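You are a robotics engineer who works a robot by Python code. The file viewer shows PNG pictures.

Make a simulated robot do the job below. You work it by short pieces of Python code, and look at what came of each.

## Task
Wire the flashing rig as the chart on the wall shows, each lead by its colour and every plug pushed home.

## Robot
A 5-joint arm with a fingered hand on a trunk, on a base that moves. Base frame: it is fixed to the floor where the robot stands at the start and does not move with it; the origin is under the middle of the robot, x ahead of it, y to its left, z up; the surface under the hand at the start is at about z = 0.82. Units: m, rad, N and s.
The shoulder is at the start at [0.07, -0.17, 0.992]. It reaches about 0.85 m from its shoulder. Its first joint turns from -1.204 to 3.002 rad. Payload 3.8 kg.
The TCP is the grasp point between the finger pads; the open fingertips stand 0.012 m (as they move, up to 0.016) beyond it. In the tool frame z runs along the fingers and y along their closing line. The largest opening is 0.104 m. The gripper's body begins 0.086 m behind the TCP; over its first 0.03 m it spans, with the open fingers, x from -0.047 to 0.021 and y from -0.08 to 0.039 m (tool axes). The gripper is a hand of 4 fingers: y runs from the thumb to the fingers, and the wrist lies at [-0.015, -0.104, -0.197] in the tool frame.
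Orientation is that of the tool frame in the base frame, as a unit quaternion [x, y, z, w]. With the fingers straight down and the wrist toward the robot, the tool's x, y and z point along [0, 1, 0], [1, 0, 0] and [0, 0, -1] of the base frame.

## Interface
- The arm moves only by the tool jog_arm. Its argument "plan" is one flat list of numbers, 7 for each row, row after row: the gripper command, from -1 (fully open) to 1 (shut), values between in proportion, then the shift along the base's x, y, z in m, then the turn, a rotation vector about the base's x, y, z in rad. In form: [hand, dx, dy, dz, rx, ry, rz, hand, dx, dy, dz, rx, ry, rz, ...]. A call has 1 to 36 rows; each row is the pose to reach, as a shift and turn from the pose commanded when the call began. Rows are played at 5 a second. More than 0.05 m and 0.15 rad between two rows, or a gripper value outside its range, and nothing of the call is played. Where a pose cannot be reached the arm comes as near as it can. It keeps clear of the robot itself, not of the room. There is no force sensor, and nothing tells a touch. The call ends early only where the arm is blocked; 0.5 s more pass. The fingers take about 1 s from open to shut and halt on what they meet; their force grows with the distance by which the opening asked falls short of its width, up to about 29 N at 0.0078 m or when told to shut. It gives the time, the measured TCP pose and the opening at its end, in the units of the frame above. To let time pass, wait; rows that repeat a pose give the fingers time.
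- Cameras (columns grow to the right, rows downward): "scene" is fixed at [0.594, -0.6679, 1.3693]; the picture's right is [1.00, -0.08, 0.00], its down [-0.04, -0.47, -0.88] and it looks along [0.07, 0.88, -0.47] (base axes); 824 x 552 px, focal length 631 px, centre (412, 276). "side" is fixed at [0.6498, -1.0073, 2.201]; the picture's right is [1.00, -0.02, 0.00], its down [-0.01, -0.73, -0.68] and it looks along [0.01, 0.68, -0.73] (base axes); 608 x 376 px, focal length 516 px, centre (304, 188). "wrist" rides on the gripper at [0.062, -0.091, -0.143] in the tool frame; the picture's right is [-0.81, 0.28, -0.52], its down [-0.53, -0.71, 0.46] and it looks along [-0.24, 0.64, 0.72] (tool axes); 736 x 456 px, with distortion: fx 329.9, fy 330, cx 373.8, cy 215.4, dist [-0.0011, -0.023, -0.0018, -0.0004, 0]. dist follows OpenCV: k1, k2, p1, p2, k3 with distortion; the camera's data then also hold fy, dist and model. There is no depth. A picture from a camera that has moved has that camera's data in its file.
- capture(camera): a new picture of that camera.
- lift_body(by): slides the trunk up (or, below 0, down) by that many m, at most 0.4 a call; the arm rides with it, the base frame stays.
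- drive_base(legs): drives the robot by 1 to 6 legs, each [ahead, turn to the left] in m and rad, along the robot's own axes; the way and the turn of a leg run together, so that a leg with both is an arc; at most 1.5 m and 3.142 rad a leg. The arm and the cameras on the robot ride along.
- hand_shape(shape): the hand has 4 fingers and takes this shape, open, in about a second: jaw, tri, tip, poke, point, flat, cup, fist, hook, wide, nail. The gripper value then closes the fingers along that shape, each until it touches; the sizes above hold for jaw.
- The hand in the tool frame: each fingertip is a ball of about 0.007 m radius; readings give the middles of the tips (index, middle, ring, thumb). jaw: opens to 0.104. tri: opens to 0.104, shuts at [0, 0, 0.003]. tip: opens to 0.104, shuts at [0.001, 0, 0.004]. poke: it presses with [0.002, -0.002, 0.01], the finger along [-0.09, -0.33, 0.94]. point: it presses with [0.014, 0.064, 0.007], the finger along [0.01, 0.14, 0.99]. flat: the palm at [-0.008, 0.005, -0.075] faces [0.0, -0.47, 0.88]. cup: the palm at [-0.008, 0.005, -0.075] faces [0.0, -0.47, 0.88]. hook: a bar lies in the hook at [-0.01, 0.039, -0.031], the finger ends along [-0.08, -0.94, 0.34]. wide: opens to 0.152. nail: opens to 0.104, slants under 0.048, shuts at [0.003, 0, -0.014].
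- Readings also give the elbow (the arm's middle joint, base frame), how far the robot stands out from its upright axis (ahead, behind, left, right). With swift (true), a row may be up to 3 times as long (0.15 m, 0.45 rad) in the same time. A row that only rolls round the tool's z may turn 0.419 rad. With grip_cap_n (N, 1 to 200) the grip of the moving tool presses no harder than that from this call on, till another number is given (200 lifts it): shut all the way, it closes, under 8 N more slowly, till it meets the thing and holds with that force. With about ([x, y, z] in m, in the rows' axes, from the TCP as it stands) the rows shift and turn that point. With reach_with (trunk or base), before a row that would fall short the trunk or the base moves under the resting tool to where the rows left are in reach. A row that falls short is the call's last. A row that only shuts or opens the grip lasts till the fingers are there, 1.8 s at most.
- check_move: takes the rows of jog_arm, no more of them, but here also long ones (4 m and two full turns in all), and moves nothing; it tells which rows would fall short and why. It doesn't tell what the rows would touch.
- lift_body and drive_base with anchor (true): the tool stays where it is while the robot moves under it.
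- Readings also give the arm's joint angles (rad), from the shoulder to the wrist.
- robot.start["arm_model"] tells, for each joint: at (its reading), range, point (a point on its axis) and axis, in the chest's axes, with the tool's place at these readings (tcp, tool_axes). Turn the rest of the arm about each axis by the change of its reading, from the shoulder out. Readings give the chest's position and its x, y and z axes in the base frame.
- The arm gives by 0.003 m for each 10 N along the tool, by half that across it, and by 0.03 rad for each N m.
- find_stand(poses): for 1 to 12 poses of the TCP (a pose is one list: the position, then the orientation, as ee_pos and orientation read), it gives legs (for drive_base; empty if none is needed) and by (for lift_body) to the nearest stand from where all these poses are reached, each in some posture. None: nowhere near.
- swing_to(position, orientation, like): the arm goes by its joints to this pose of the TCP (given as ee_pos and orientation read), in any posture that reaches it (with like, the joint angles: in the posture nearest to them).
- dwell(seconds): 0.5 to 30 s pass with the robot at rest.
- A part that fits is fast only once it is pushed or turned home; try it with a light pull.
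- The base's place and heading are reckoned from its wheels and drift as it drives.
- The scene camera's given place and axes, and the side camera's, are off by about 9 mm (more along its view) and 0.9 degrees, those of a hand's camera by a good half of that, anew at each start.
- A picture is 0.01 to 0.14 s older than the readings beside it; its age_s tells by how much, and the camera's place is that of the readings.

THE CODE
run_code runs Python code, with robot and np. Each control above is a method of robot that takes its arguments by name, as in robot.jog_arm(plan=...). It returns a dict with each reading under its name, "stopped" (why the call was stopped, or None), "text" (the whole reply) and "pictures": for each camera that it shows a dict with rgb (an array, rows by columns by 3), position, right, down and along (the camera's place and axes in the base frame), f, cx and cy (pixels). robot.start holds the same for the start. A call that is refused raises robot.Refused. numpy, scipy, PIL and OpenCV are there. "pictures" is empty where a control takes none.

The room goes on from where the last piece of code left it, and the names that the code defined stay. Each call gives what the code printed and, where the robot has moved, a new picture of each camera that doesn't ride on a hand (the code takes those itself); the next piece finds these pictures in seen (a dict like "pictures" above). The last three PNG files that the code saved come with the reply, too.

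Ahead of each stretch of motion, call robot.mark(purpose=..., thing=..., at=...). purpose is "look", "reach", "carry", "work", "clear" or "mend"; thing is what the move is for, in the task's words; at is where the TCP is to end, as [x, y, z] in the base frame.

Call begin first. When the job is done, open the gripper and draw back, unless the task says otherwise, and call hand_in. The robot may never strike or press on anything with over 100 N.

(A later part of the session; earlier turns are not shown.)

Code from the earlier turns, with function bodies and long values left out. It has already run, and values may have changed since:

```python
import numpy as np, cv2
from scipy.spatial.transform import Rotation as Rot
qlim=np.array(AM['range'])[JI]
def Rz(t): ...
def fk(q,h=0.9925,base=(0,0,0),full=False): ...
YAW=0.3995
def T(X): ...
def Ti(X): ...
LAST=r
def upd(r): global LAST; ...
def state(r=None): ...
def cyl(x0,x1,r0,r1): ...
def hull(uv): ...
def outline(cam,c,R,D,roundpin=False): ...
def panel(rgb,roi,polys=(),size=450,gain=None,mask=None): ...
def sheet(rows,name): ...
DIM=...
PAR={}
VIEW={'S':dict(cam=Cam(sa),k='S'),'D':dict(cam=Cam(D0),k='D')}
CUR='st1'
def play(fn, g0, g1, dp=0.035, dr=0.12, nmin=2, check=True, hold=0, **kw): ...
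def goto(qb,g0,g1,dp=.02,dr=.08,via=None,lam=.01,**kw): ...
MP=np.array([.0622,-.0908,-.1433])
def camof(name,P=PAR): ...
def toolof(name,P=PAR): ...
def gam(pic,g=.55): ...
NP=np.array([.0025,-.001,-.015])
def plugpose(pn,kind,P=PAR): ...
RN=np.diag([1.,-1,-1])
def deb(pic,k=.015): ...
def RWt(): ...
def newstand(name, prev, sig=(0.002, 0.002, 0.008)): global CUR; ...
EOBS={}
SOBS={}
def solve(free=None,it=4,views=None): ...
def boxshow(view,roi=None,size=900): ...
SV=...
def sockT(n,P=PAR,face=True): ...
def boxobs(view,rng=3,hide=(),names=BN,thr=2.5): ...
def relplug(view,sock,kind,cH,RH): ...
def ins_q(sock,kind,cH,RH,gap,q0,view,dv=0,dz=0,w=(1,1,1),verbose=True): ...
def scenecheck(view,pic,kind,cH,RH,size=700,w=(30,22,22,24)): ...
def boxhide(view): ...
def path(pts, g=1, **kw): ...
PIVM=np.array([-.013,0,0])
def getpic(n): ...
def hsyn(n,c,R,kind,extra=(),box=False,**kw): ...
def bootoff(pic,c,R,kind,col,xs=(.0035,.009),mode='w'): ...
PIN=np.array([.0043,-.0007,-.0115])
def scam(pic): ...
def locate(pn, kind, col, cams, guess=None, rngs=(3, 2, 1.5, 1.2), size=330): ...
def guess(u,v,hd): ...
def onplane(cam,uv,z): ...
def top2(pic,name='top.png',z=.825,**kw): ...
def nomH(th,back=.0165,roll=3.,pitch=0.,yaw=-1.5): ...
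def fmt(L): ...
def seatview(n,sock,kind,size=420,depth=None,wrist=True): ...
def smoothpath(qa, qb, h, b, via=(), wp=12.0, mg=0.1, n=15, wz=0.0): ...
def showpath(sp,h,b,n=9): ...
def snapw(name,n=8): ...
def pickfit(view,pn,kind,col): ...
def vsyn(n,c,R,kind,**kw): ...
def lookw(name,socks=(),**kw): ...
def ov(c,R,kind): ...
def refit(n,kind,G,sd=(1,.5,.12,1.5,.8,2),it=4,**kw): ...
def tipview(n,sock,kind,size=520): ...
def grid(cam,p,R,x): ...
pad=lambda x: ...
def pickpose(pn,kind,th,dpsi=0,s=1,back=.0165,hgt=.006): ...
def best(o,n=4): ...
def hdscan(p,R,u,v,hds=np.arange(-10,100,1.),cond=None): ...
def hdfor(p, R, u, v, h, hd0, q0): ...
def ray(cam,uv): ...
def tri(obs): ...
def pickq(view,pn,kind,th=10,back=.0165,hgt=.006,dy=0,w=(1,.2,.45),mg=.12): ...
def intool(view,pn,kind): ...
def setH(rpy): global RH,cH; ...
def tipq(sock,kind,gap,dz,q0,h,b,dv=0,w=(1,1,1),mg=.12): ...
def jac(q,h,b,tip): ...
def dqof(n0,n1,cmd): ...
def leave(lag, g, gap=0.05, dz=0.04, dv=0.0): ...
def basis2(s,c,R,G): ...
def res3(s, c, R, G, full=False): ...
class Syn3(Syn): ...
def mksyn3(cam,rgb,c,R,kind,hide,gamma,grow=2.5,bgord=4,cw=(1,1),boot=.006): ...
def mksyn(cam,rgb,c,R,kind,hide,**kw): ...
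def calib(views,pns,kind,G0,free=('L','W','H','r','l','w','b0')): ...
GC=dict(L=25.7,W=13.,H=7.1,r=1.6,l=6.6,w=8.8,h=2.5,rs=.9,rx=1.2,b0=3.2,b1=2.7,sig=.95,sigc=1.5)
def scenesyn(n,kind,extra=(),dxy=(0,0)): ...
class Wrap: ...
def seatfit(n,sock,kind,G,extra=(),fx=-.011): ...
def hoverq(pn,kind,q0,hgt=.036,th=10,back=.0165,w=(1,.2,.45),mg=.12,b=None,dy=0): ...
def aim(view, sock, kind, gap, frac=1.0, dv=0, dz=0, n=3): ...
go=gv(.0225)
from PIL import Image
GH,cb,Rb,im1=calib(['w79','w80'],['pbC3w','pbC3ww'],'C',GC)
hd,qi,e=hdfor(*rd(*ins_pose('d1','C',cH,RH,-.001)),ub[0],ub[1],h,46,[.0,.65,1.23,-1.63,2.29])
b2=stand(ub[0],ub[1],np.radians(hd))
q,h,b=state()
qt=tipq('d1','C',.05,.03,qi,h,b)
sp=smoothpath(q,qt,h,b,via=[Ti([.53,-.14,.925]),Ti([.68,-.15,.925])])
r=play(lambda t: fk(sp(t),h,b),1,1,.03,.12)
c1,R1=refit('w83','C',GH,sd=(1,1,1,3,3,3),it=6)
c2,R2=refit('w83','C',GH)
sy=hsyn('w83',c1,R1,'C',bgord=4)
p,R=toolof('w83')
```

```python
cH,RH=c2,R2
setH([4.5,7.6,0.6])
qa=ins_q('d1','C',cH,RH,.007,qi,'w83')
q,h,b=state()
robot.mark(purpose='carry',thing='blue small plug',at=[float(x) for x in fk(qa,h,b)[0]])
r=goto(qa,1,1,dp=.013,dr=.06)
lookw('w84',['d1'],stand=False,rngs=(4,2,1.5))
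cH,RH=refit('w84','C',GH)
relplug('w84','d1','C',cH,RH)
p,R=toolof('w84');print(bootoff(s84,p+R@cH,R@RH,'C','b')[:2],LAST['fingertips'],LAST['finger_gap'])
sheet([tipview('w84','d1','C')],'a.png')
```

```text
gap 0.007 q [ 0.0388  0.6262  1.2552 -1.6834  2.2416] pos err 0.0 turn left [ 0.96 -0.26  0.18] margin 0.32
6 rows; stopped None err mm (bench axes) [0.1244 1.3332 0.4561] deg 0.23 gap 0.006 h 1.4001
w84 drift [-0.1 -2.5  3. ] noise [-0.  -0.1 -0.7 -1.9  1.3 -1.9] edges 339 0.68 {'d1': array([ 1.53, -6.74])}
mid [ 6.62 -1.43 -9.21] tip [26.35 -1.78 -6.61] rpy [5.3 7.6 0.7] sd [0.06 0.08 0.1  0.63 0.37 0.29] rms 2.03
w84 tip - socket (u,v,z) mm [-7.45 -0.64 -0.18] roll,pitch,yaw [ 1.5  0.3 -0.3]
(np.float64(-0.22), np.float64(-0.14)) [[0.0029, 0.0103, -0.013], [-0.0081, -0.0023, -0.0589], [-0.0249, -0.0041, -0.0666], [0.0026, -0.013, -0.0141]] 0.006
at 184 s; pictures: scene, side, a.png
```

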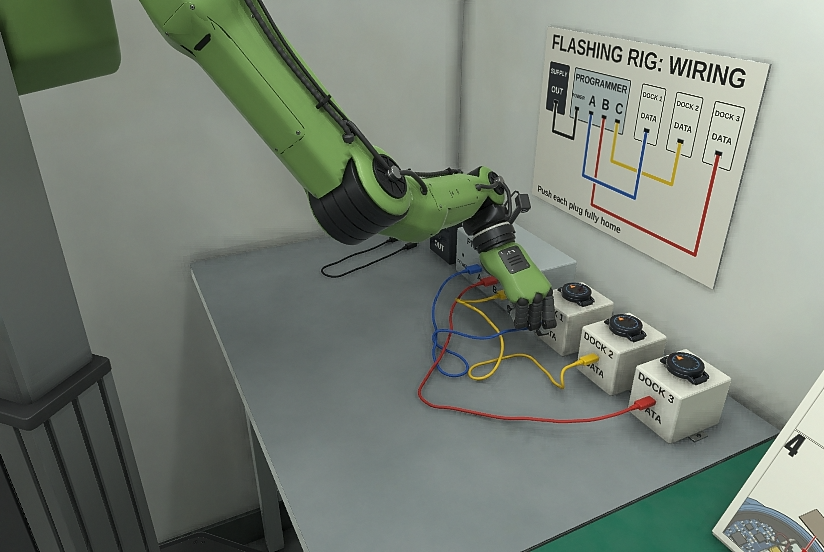

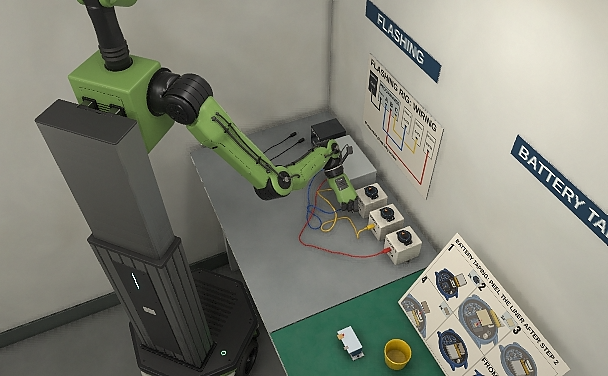

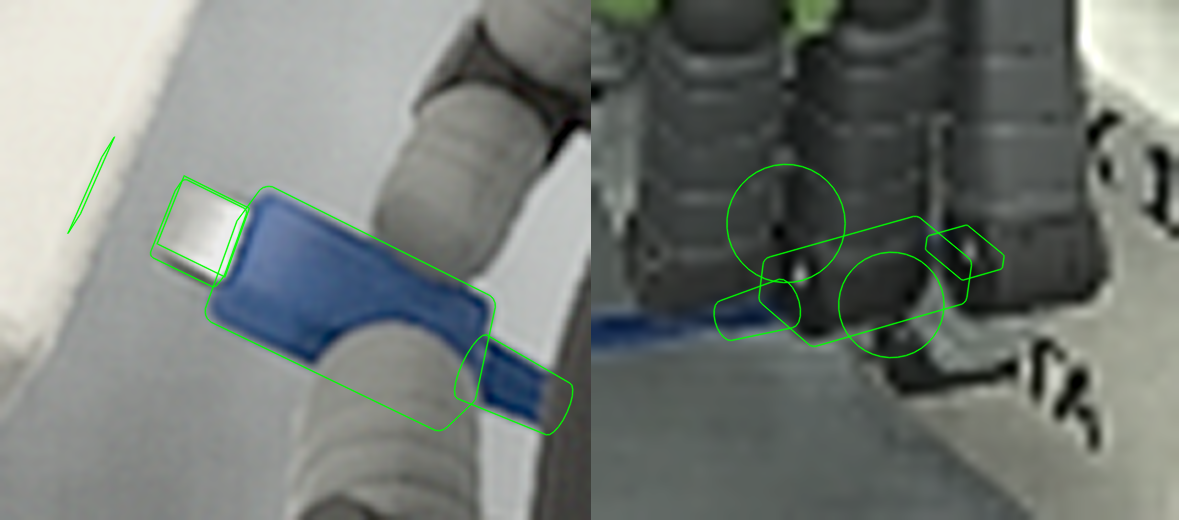

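```python
SOBS['w84']={};SV['w84']=[]
vs=[v for v in VIEW if VIEW[v].get('st')==CUR]
for rng in (2,1.5):
    EOBS['w84']=boxobs('w84',rng,());solve(['n'+v for v in vs],3,vs)
print((PAR['nw84']*1e3).round(1),(PAR['nw83']*1e3).round(1))
relplug('w84','d1','C',cH,RH)
boxshow('w84')
```

```text
[-0.  -0.1 -0.7 -1.9  0.9 -1.9] [ 0.  -0.   0.3  0.9  1.7  0.1]
w84 tip - socket (u,v,z) mm [-7.44 -0.66 -0.22] roll,pitch,yaw [ 1.5  0.3 -0.3]
at 184 s; pictures: none, as the robot has not moved
```

```python
q,h,b=state()
robot.mark(purpose='work',thing='blue small plug',at=[float(x) for x in fk(q,h,b)[0]+RWt()@[.014,0,0]])
aim('w84','d1','C',2.,frac=.65)
lookw('w85',[],stand=False,rngs=(4,2,1.5))
cH,RH=refit('w85','C',GH)
relplug('w85','d1','C',cH,RH)
p,R=toolof('w85');print(bootoff(s85,p+R@cH,R@RH,'C','b')[:2],LAST['fingertips'],LAST['finger_gap'])
sheet([tipview('w85','d1','C')],'a.png')
```

```text
w84 tip - socket (u,v,z) mm [-7.44 -0.66 -0.22] roll,pitch,yaw [ 1.5  0.3 -0.3]
last row: turn [0.1 0.4 0.1] q [ 0.06  0.63  1.23 -1.68  2.22] margin 0.33
stopped None gap 0.006 [0.0029, 0.0103, -0.013] [0.0026, -0.013, -0.0141]
w85 drift [-0.1 -2.5  3. ] noise [-0.8  0.4 -0.9 -2.4  1.9  2.1] edges 333 0.64 {}
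mid [ 6.71 -1.41 -9.17] tip [26.43 -1.7  -6.45] rpy [5.9 7.9 0.4] sd [0.07 0.09 0.11 0.84 0.49 0.4 ] rms 2.6
w85 tip - socket (u,v,z) mm [-3.03 -0.24 -0.64] roll,pitch,yaw [2.2 1.1 0. ]
(np.float64(-0.3), np.float64(-0.08)) [[0.0029, 0.0103, -0.013], [-0.0081, -0.0023, -0.0589], [-0.0249, -0.0041, -0.0666], [0.0026, -0.013, -0.0141]] 0.006
at 185 s; pictures: scene, side, a.png
```

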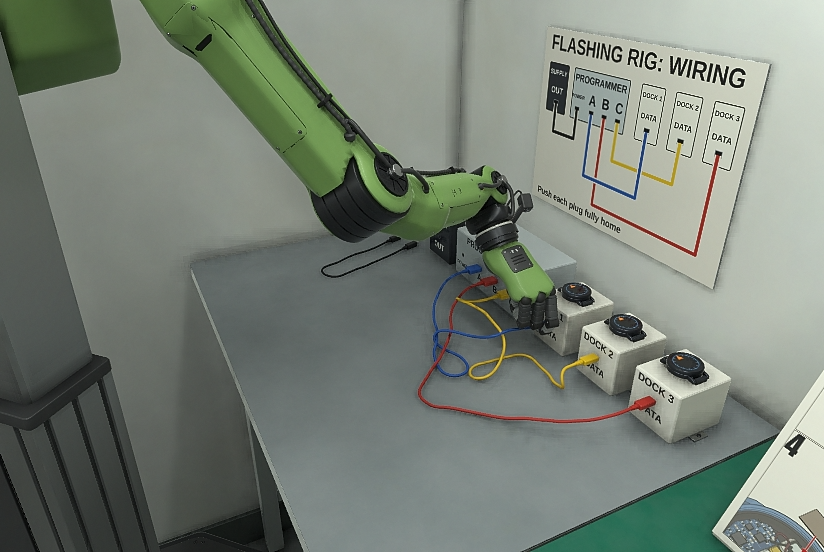

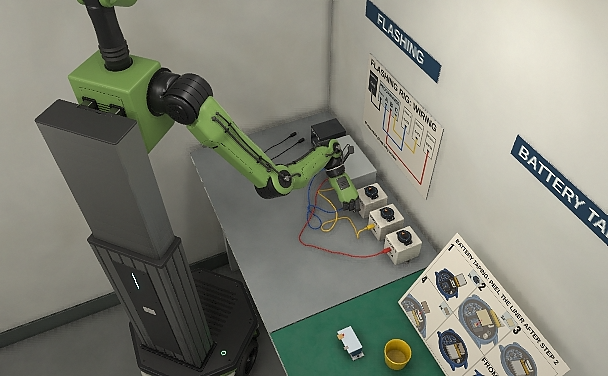

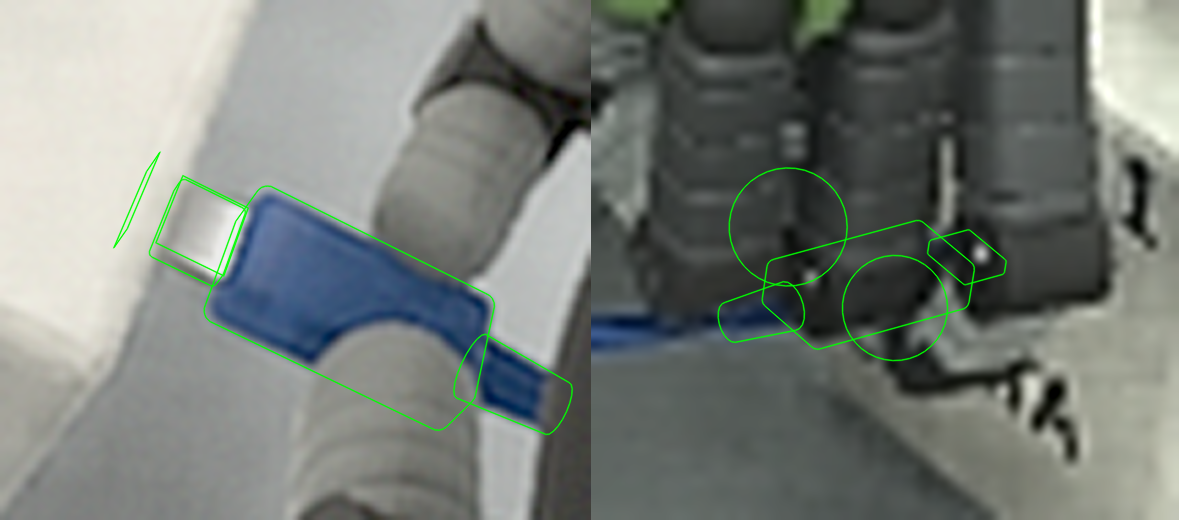

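```python
path([(1.5,.25,.6),(3.5,.25,.6),(6,.25,.6),(9,.25,.6),(11,.25,.6)])
lookw('w86',[],stand=False,rngs=(4,2,1.5))
print(LAST['fingertips'],LAST['finger_gap'])
relplug('w86','d1','C',cH,RH)
c5,R5=refit('w86','C',GH,box=True,sd=(3,1,.3,2,2,3),it=6);relplug('w86','d1','C',c5,R5)
sheet([tipview('w86','d1','C'),seatview('w86','d1','C',360)],'a.png')
```

```text
w86 drift [-0.1 -2.5  3. ] noise [ 0.7 -0.3 -0.1 -1.6 -0.9 -1. ] edges 328 0.58 {}
[[0.0029, 0.0103, -0.013], [-0.0081, -0.0023, -0.0589], [-0.0249, -0.0041, -0.0666], [0.0005, -0.0123, -0.0152]] 0.006
w86 tip - socket (u,v,z) mm [ 4.53 -1.25  0.46] roll,pitch,yaw [ 2.6  1.2 -0.4]
mid [ 4.72 -1.22 -9.15] tip [24.26 -2.72 -5.68] rpy [ 8.4 10.3  3.6] sd [0.34 0.21 0.27 1.19 1.57 1.35] rms 3.25
w86 tip - socket (u,v,z) mm [ 2.48 -0.26 -0.62] roll,pitch,yaw [4.9 3.8 2.8]
at 186 s; pictures: scene, side, a.png
```

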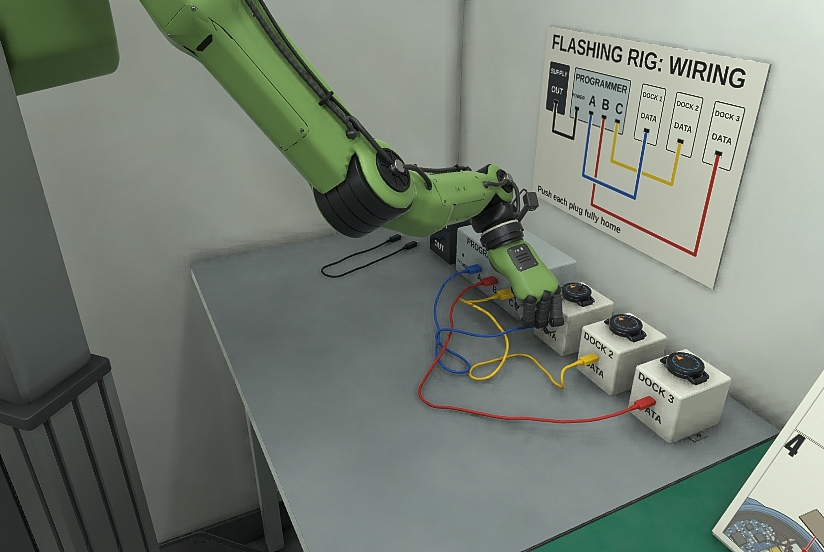

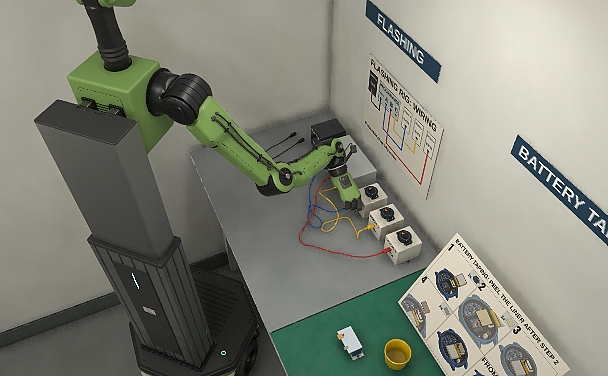

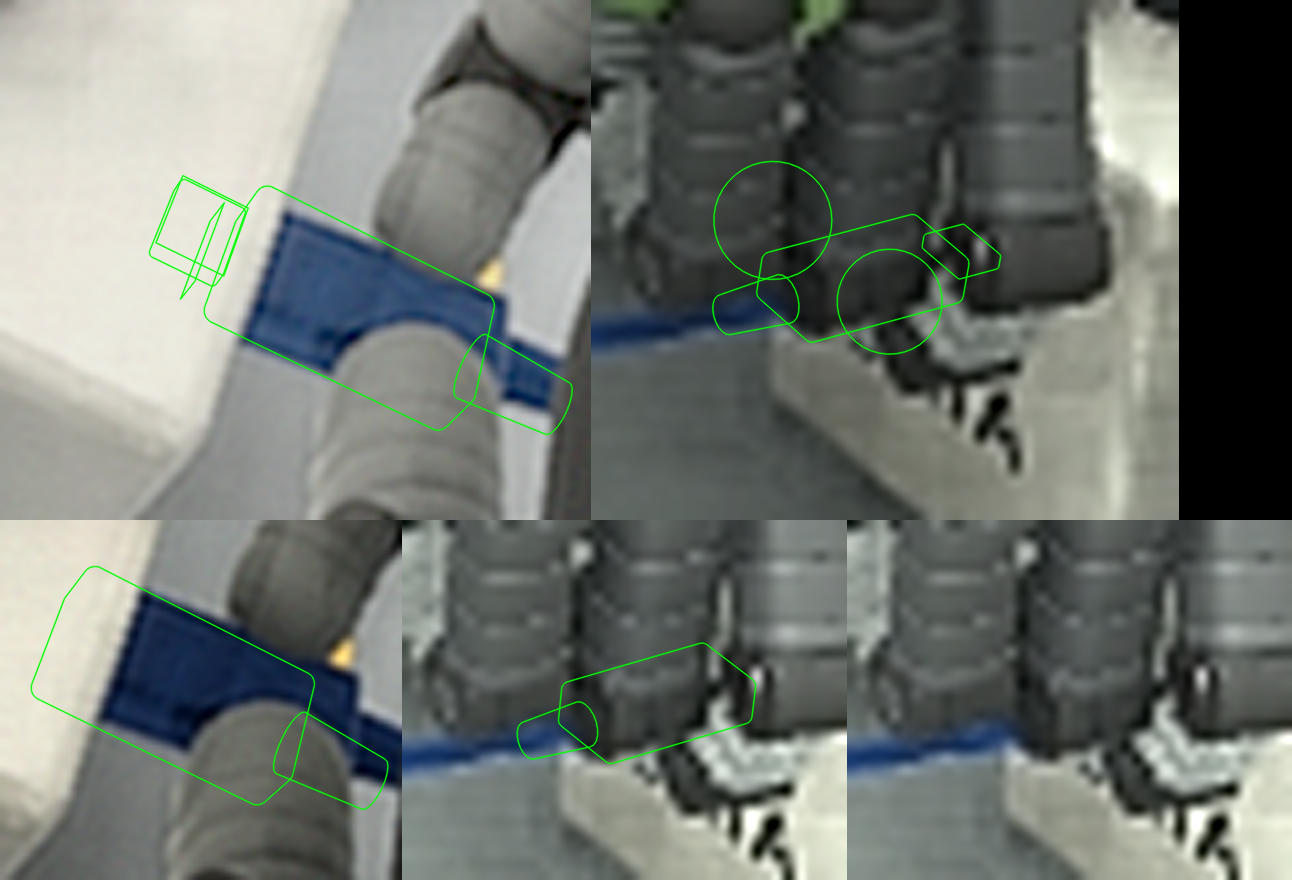

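```python
im=seatfit('w86','d1','C',GH,extra=boxhide('w86'))
im2=seatfit('w86','d1','C',GC,extra=boxhide('w86'))
sheet([im,im2],'a.png')
Q=RWt()
for d in (2.5,):
    c=Q@(sockT('d1')+[-.0066+d*1e-3,0,0]);print(bootoff(s86,c,Q,'C','b')[:2])
print(T(np.array(LAST['ee_pos'])-np.array(VIEW['w85']['rd']['ee_pos']))*1e3)
```

```text
w86 d1 past flush by mm -3.42 roll,pitch,yaw [ 4.5 -0.5  4.5]
w86 d1 past flush by mm -3.48 roll,pitch,yaw [ 3.1 -0.5  3.2]
(np.float64(-0.06), np.float64(0.16))
[6.9708 0.3133 1.2   ]
at 186 s; pictures: a.png
```

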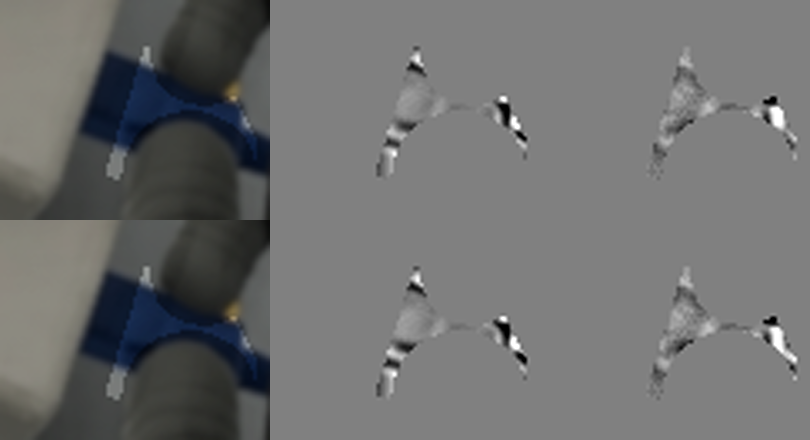

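```python
path([(.5,1.2,-.4),(2.5,1.3,-.5),(4.5,1.3,-.5),(6,1.3,-.5)])
lookw('w87',[],stand=False,rngs=(4,2,1.5))
print(LAST['fingertips'],LAST['finger_gap'])
relplug('w87','d1','C',cH,RH)
im=seatfit('w87','d1','C',GH,extra=boxhide('w87'))
print(T(np.array(LAST['ee_pos'])-np.array(VIEW['w85']['rd']['ee_pos']))*1e3)
sheet([tipview('w87','d1','C'),seatview('w87','d1','C',360)],'a.png')
```

```text
w87 drift [-0.1 -2.5  3. ] noise [ 0.1  0.6  0.6 -0.3 -0.9 -2.6] edges 319 0.59 {}
[[0.0029, 0.0103, -0.013], [-0.0081, -0.0023, -0.0589], [-0.0249, -0.0041, -0.0666], [-0.0004, -0.012, -0.0166]] 0.0061
w87 tip - socket (u,v,z) mm [ 7.19 -1.28 -0.18] roll,pitch,yaw [ 2.8  1.1 -0.4]
w87 d1 past flush by mm -1.32 roll,pitch,yaw [-0.1  0.   1.1]
[10.2975 -0.5485  0.3   ]
at 187 s; pictures: scene, side, a.png
```

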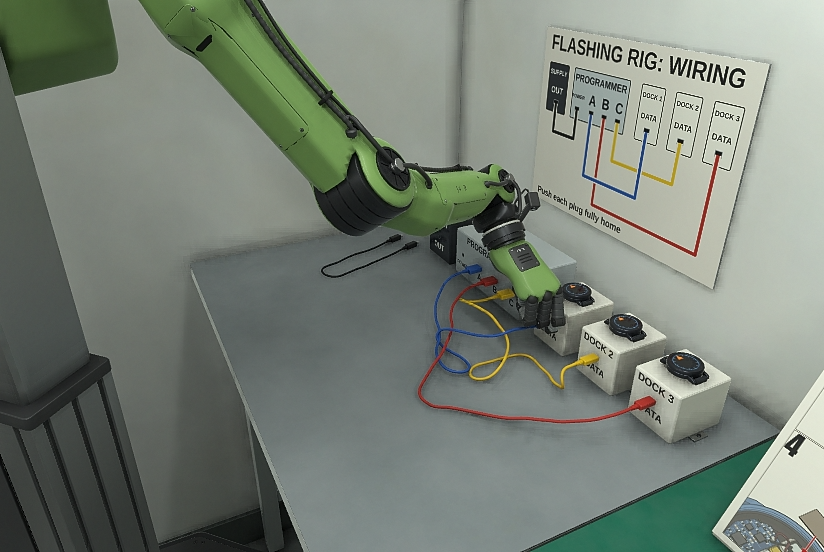

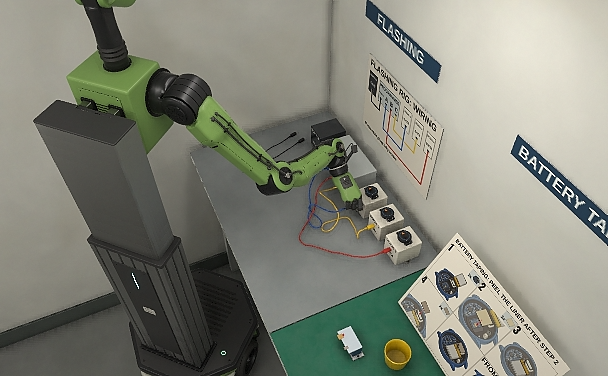

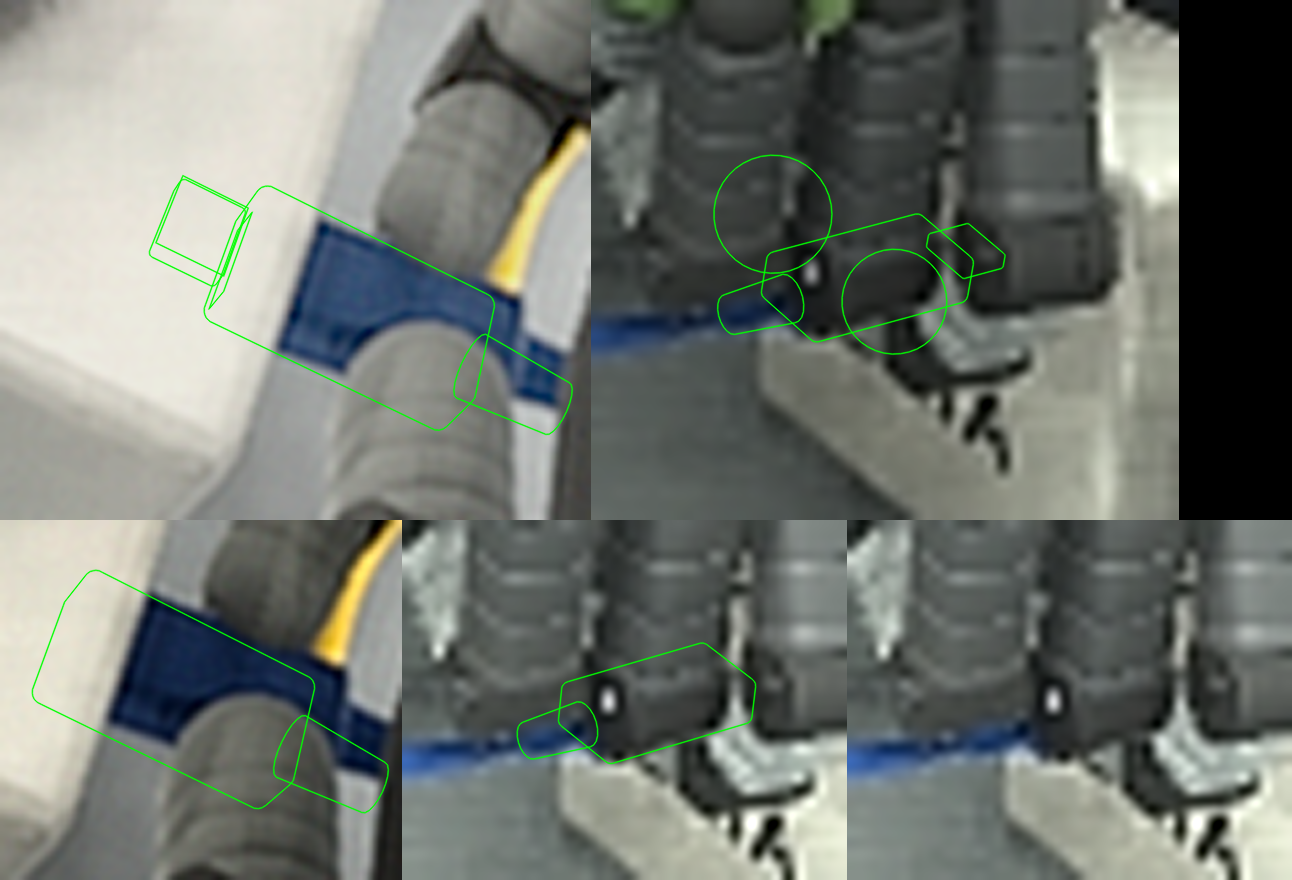

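```python
def yelmask(n,roi=(340,220,430,290)):
    a=getpic(n)['rgb'].astype(float);m=((a[...,0]+a[...,1])/2-a[...,2])>35;M=np.zeros_like(m);M[roi[1]:roi[3],roi[0]:roi[2]]=1;m&=M
    k,lab=cv2.connectedComponents(m.astype(np.uint8));out=[]
    for i in range(1,k):
        yy,xx=np.nonzero(lab==i)
        if len(xx)>3: out.append(hull(np.c_[xx,yy].astype(float)))
    return out
Q=RWt();rows=[]
for n in ('w86','w87'):
    cam=camof(n);D=DIM['C'];r_=[]
    for dep,yaw in ((-3.3,0),(-3.3,3)):
        R=Q@Rz(np.radians(yaw));c=Q@(sockT('d1')+[.00055+dep*1e-3,0,0]);bt=c+cyl(-D[0],-D[0]-.0095,.0033,.0027)@R.T
        r_.append(panel(gam(deb(getpic(n)),.6),[350,225,420,290],outline(cam,c,R,D,False)[:1]+[hull(cam(bt))],480))
    r_.append(panel(gam(deb(getpic(n)),.6),[350,225,420,290],[],480));rows.append(r_)
sheet(rows,'a.png')
for n in ('w86','w87'): seatfit(n,'d1','C',GH,extra=boxhide(n)+yelmask(n),fx=-.004)
```

```text
w86 d1 past flush by mm -3.03 roll,pitch,yaw [ 2.  -0.1  3.6]
w87 d1 past flush by mm -3.03 roll,pitch,yaw [-10.    0.5   3.7]
at 187 s; pictures: a.png
```

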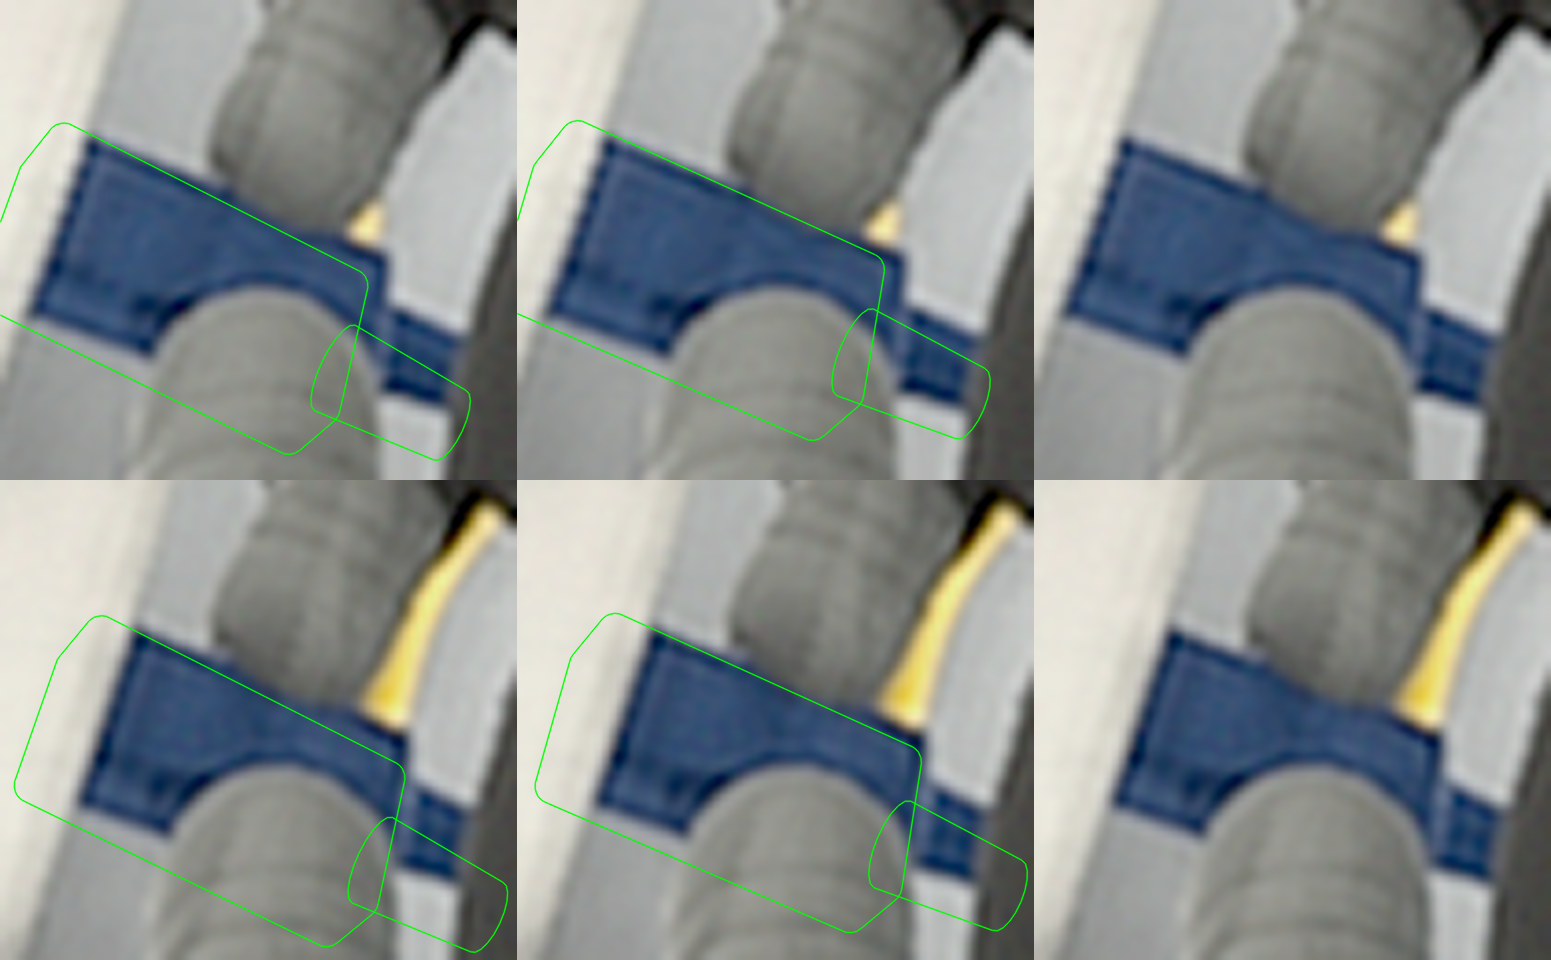

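```python
def rearfit(n,sock,kind,col,dep):
    Q=RWt();pic=globals()['s'+n[1:]];out=[]
    for pitch,yaw in ((0,0),(0,5.5),(2,4),(4,2.7)):
        R=Q@Rot.from_rotvec(np.radians([0,pitch,yaw])).as_matrix();c=Q@(sockT(sock)+[.00055+dep*1e-3,0,0]);print(n,pitch,yaw,bootoff(pic,c,R,kind,col)[:2])
        D=DIM[kind];bt=c+cyl(-D[0],-D[0]-.0095,.0033,.0027)@R.T;cam=camof(n);cs=scam(pic);uv=cs(c-Q[:,0]*.03)[0]
        out.append([panel(gam(deb(getpic(n)),.6),[350,225,420,290],outline(cam,c,R,D,False)[:1]+[hull(cam(bt))],360),panel(pic['rgb'],np.r_[uv-[14,10],uv+[8,10]].round().astype(int),outline(cs,c,R,D,False)[:1]+[hull(cs(bt))],360)])
    sheet([[o[0] for o in out],[o[1] for o in out]],'a.png')
rearfit('w87','d1','C','b',-3.6)
print(state()[0].round(3),LAST['ee_pos'])
```

```text
w87 0 0 (np.float64(-0.4), np.float64(-0.19))
w87 0 5.5 (np.float64(0.83), np.float64(1.02))
w87 2 4 (np.float64(-0.11), np.float64(0.07))
w87 4 2.7 (np.float64(-0.99), np.float64(-0.83))
[ 0.105  0.628  1.162 -1.648  2.199] [0.8356, 0.1275, 0.8559]
at 187 s; pictures: a.png
```

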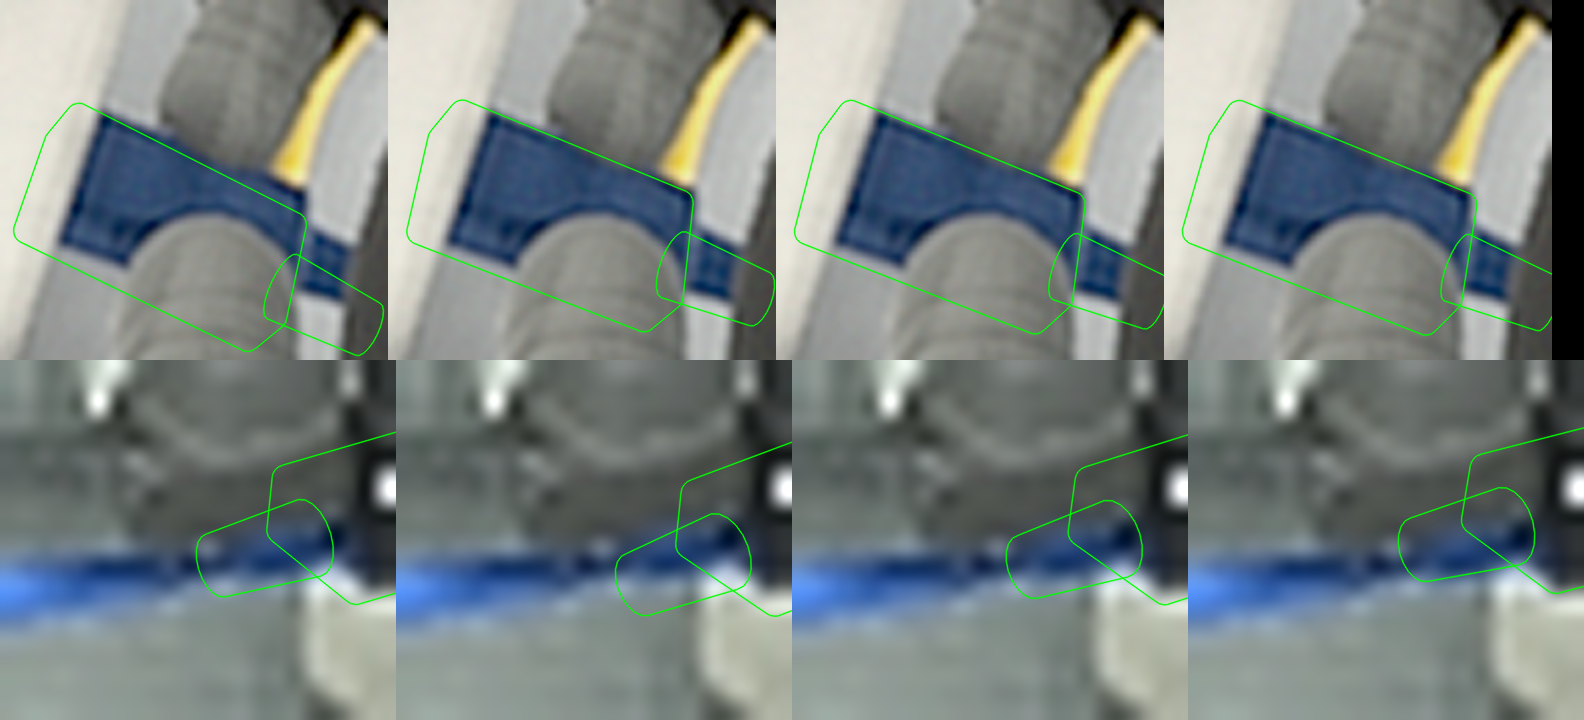

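```python
path([(0,1.1,-.8),(0,2.3,-1.6),(.5,2.4,-1.6)])
lookw('w88',[],stand=False,rngs=(4,2,1.5))
print(LAST['fingertips'],LAST['finger_gap'])
relplug('w88','d1','C',cH,RH)
im=seatfit('w88','d1','C',GH,extra=boxhide('w88')+yelmask('w88'),fx=-.004)
print(T(np.array(LAST['ee_pos'])-np.array(VIEW['w85']['rd']['ee_pos']))*1e3)
sheet([tipview('w88','d1','C'),seatview('w88','d1','C',360)],'a.png')
```

```text
w88 drift [-0.1 -2.5  3. ] noise [ 0.4  0.1  0.5 -0.5 -1.6 -2.2] edges 308 0.57 {}
[[0.0029, 0.0103, -0.013], [-0.0081, -0.0023, -0.0589], [-0.0249, -0.0041, -0.0666], [0.002, -0.0119, -0.0159]] 0.006
w88 tip - socket (u,v,z) mm [ 9.57  0.91 -1.44] roll,pitch,yaw [ 3.2  1.1 -0.4]
w88 d1 past flush by mm -0.6 roll,pitch,yaw [-2.  -0.1  1.4]
[11.8042  2.506  -1.    ]
at 188 s; pictures: scene, side, a.png
```

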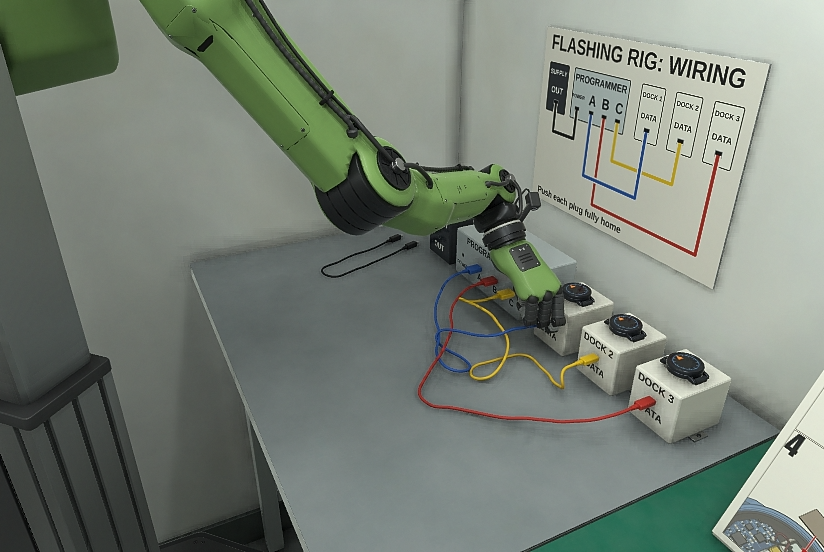

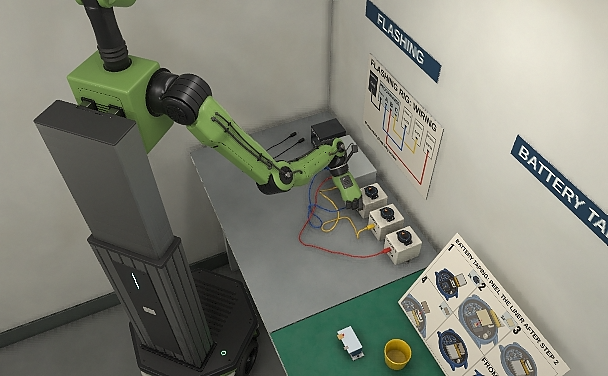

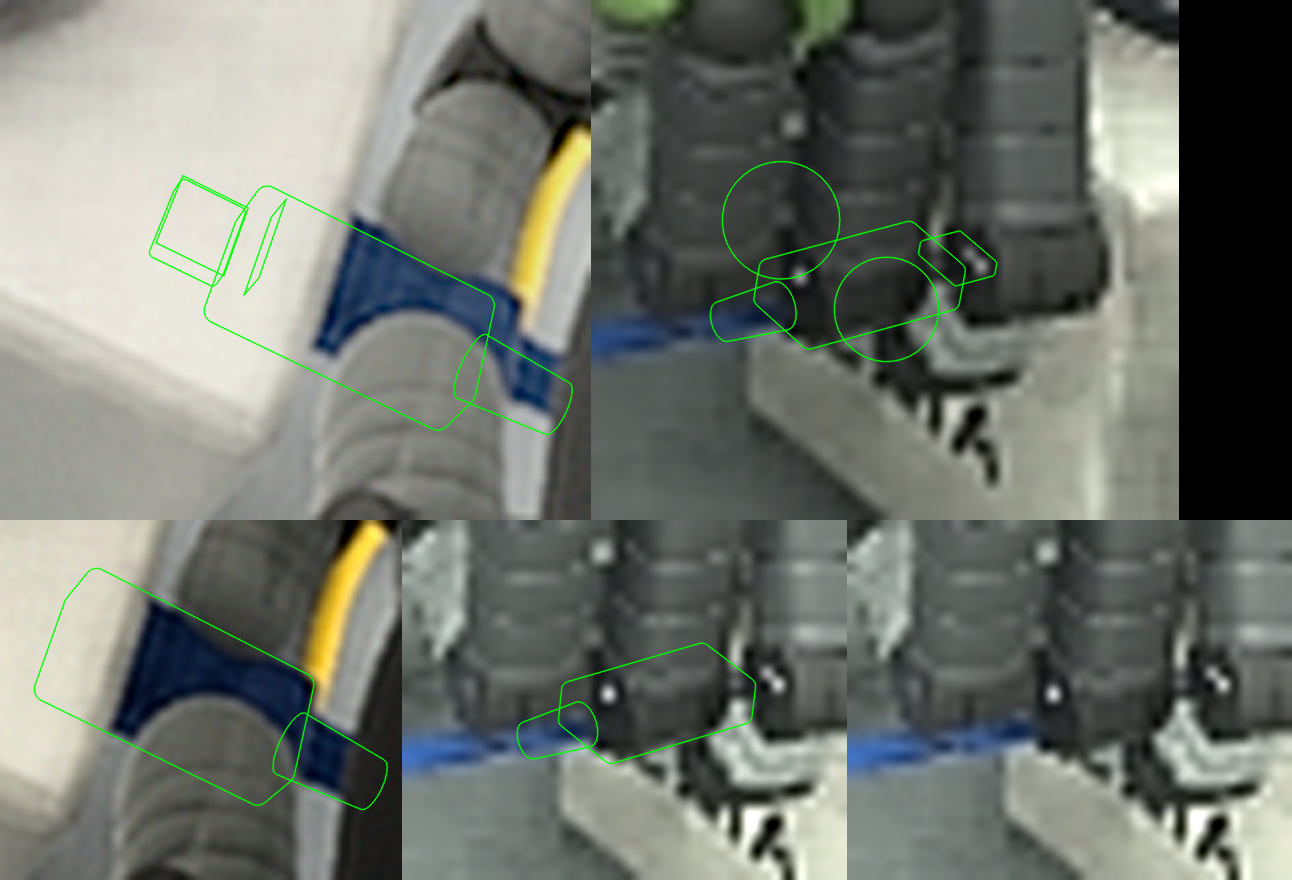

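```python
q,h,b=state()
robot.mark(purpose='clear',thing='blue small plug',at=[float(x) for x in fk(q,h,b)[0]+RWt()@[-.06,0,.04]])
leave(7,go,gap=.06,dz=.04)
lookw('w89',[],stand=False,rngs=(4,2,1.5))
im=seatfit('w89','d1','C',GH,extra=yelmask('w89',(150,150,430,330)))
sheet([seatview('w89','d1','C',420),im],'a.png')
top2(s89,'top.png')
```

```text
every row is in reach
fingertips at the last pose, as now bent (base frame): [[0 [-0.11  0.65  1.56 -1.89  2.31] 4.6
stopped None 0.0234
w89 drift [-0.1 -2.5  3. ] noise [ 0.1 -0.2  0.1 -1.1  0.7 -0.3] edges 261 0.65 {}
w89 d1 past flush by mm -0.22 roll,pitch,yaw [-0.5 -0.4 -1.3]
at 191 s; pictures: scene, side, a.png, top.png
```

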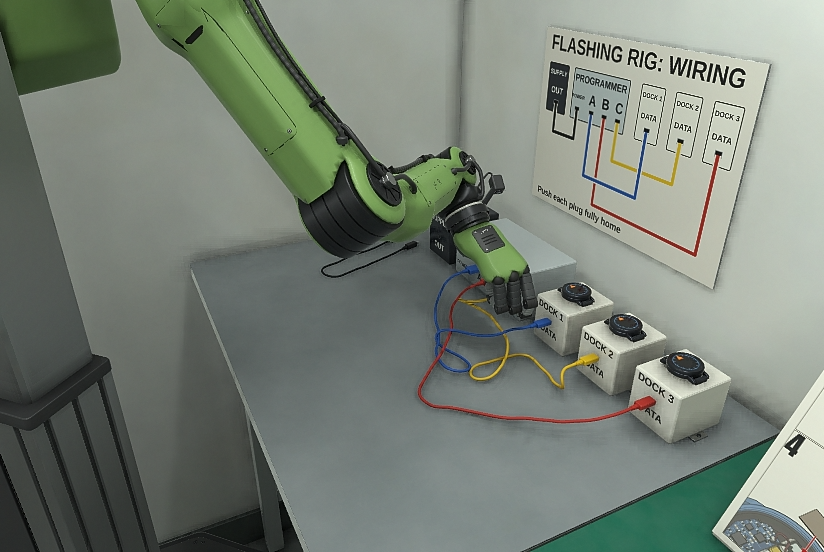

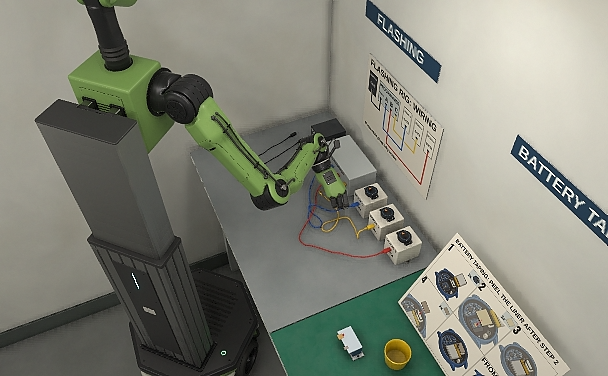

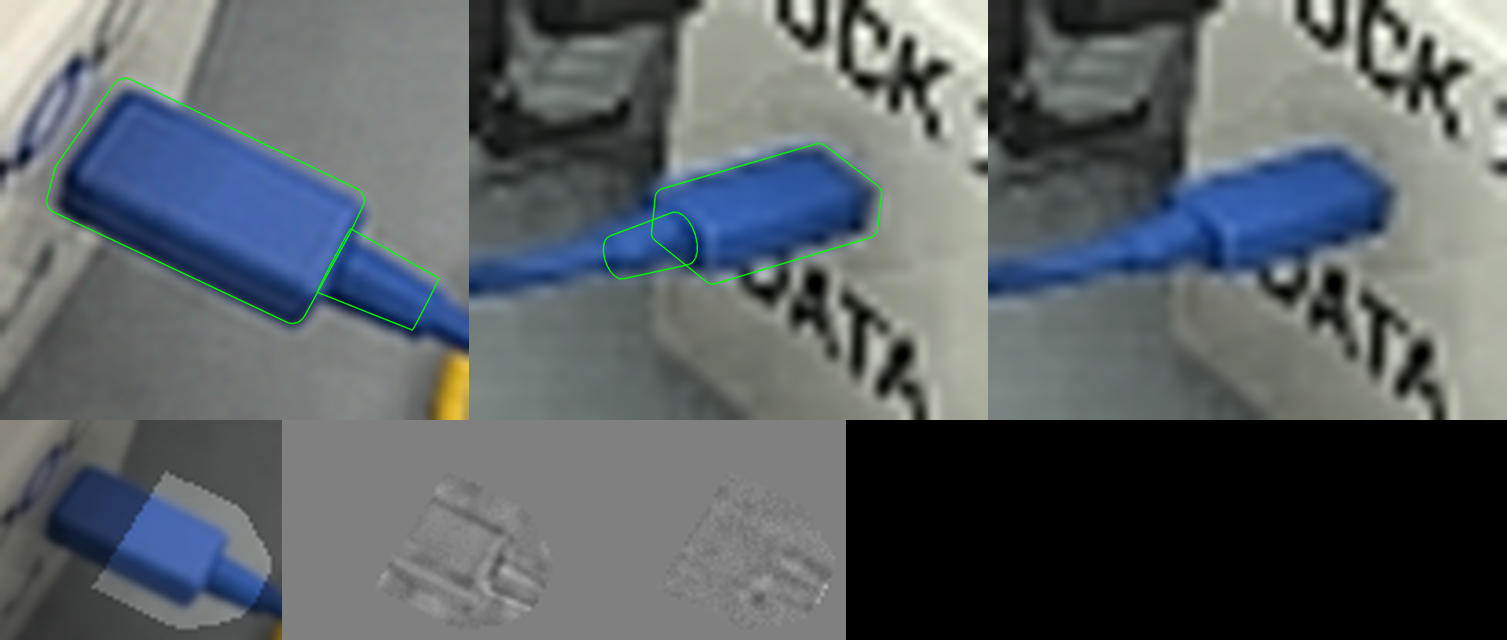

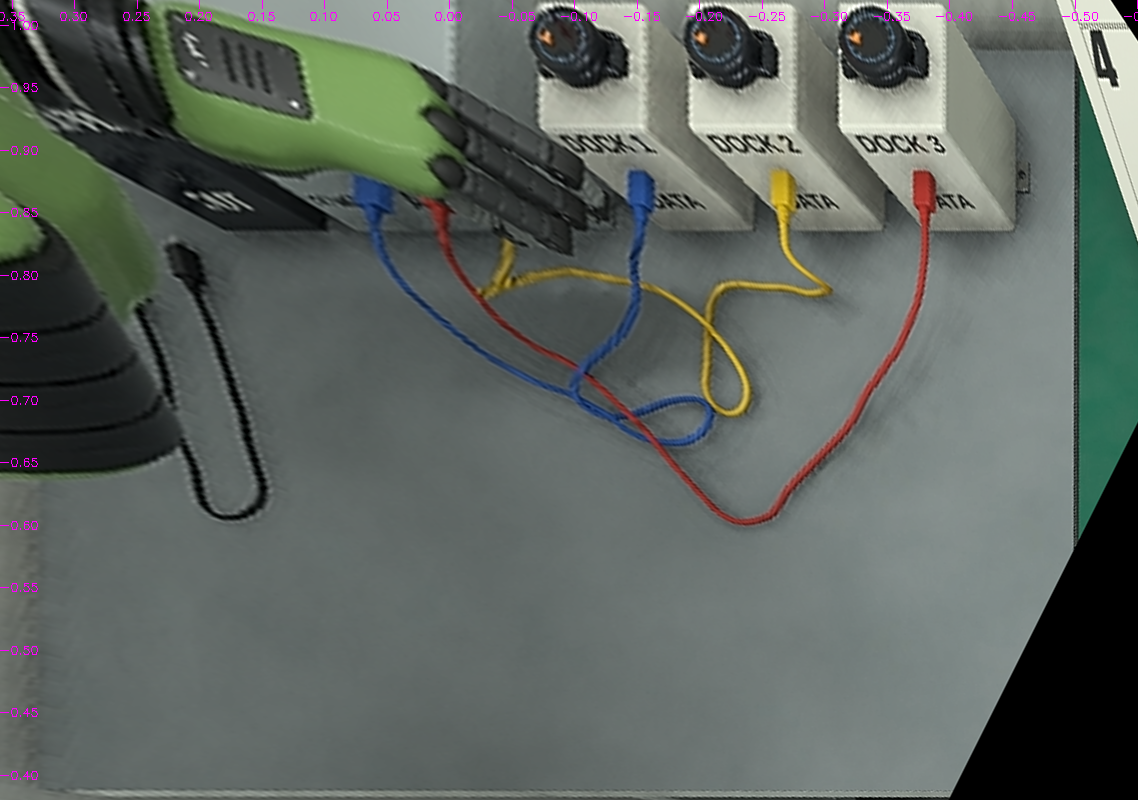

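```python
c1_,_=plugpose('pk1','K');c2_,_=plugpose('pk2','K')
L=[]
for n in VIEW:
    try:
        cam=camof(n);m=(c1_+c2_)/2;d=np.linalg.norm(m-cam.o);uv=cam(m)[0];z=(m-cam.o)@cam.R[:,2]
        if z>0.05 and 15<uv[0]<cam.rgb.shape[1]-15 and 15<uv[1]<cam.rgb.shape[0]-15: L.append((round(d/cam.K[0,0]*1e3,2),n,uv.round()))
    except Exception as e: pass
L.sort(key=lambda a:a[0]);print(L[:30])
ims=[]
for _,n,uv in L[:8]:
    ims.append(panel(gam(deb(getpic(n)),.55),np.r_[uv-[36,30],uv+[36,30]].astype(int),[],330))
sheet([ims[:4],ims[4:8]],'a.png')
print(NP,PIN,PIVM,RN,MP,qlim)
```

```text
[(np.float64(1.12), 'w8', array([425.,  41.])), (np.float64(1.12), 'w9', array([428.,  36.])), (np.float64(1.14), 'w13', array([414.,  52.])), (np.float64(1.17), 'w3', array([393.,  68.])), (np.float64(1.17), 'w4', array([391.,  68.])), (np.float64(1.24), 'w2', array([360., 106.])), (np.float64(1.26), 'w6', array([388., 116.])), (np.float64(1.29), 'w33', array([446.,  32.])), (np.float64(1.29), 'w34', array([446.,  31.])), (np.float64(1.31), 'w35', array([436.,  47.])), (np.float64(1.32), 'w32', array([428.,  51.])), (np.float64(1.54), 'w80', array([551.,  82.])), (np.float64(1.54), 'w81', array([551.,  81.])), (np.float64(1.54), 'w82', array([553.,  89.])), (np.float64(1.55), 'w79', array([544.,  86.])), (np.float64(1.68), 'w69', array([448.,  19.])), (np.float64(2.09), 'S', array([408., 238.])), (np.float64(2.09), 'S6', array([408., 238.])), (np.float64(4.01), 'D', array([300., 135.]))]
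[ 0.0025 -0.001  -0.015 ] [ 0.0043 -0.0007 -0.0115] [-0.013  0.     0.   ] [[ 1.  0.  0.]
 [ 0. -1.  0.]
 [ 0.  0. -1.]] [ 0.0622 -0.0908 -0.1433] [[-1.1519  2.9671]
 [-0.4014  2.5656]
 [ 0.0349  2.5133]
 [-2.0071  2.0071]
 [-3.002   3.002 ]]
at 191 s; pictures: a.png
```

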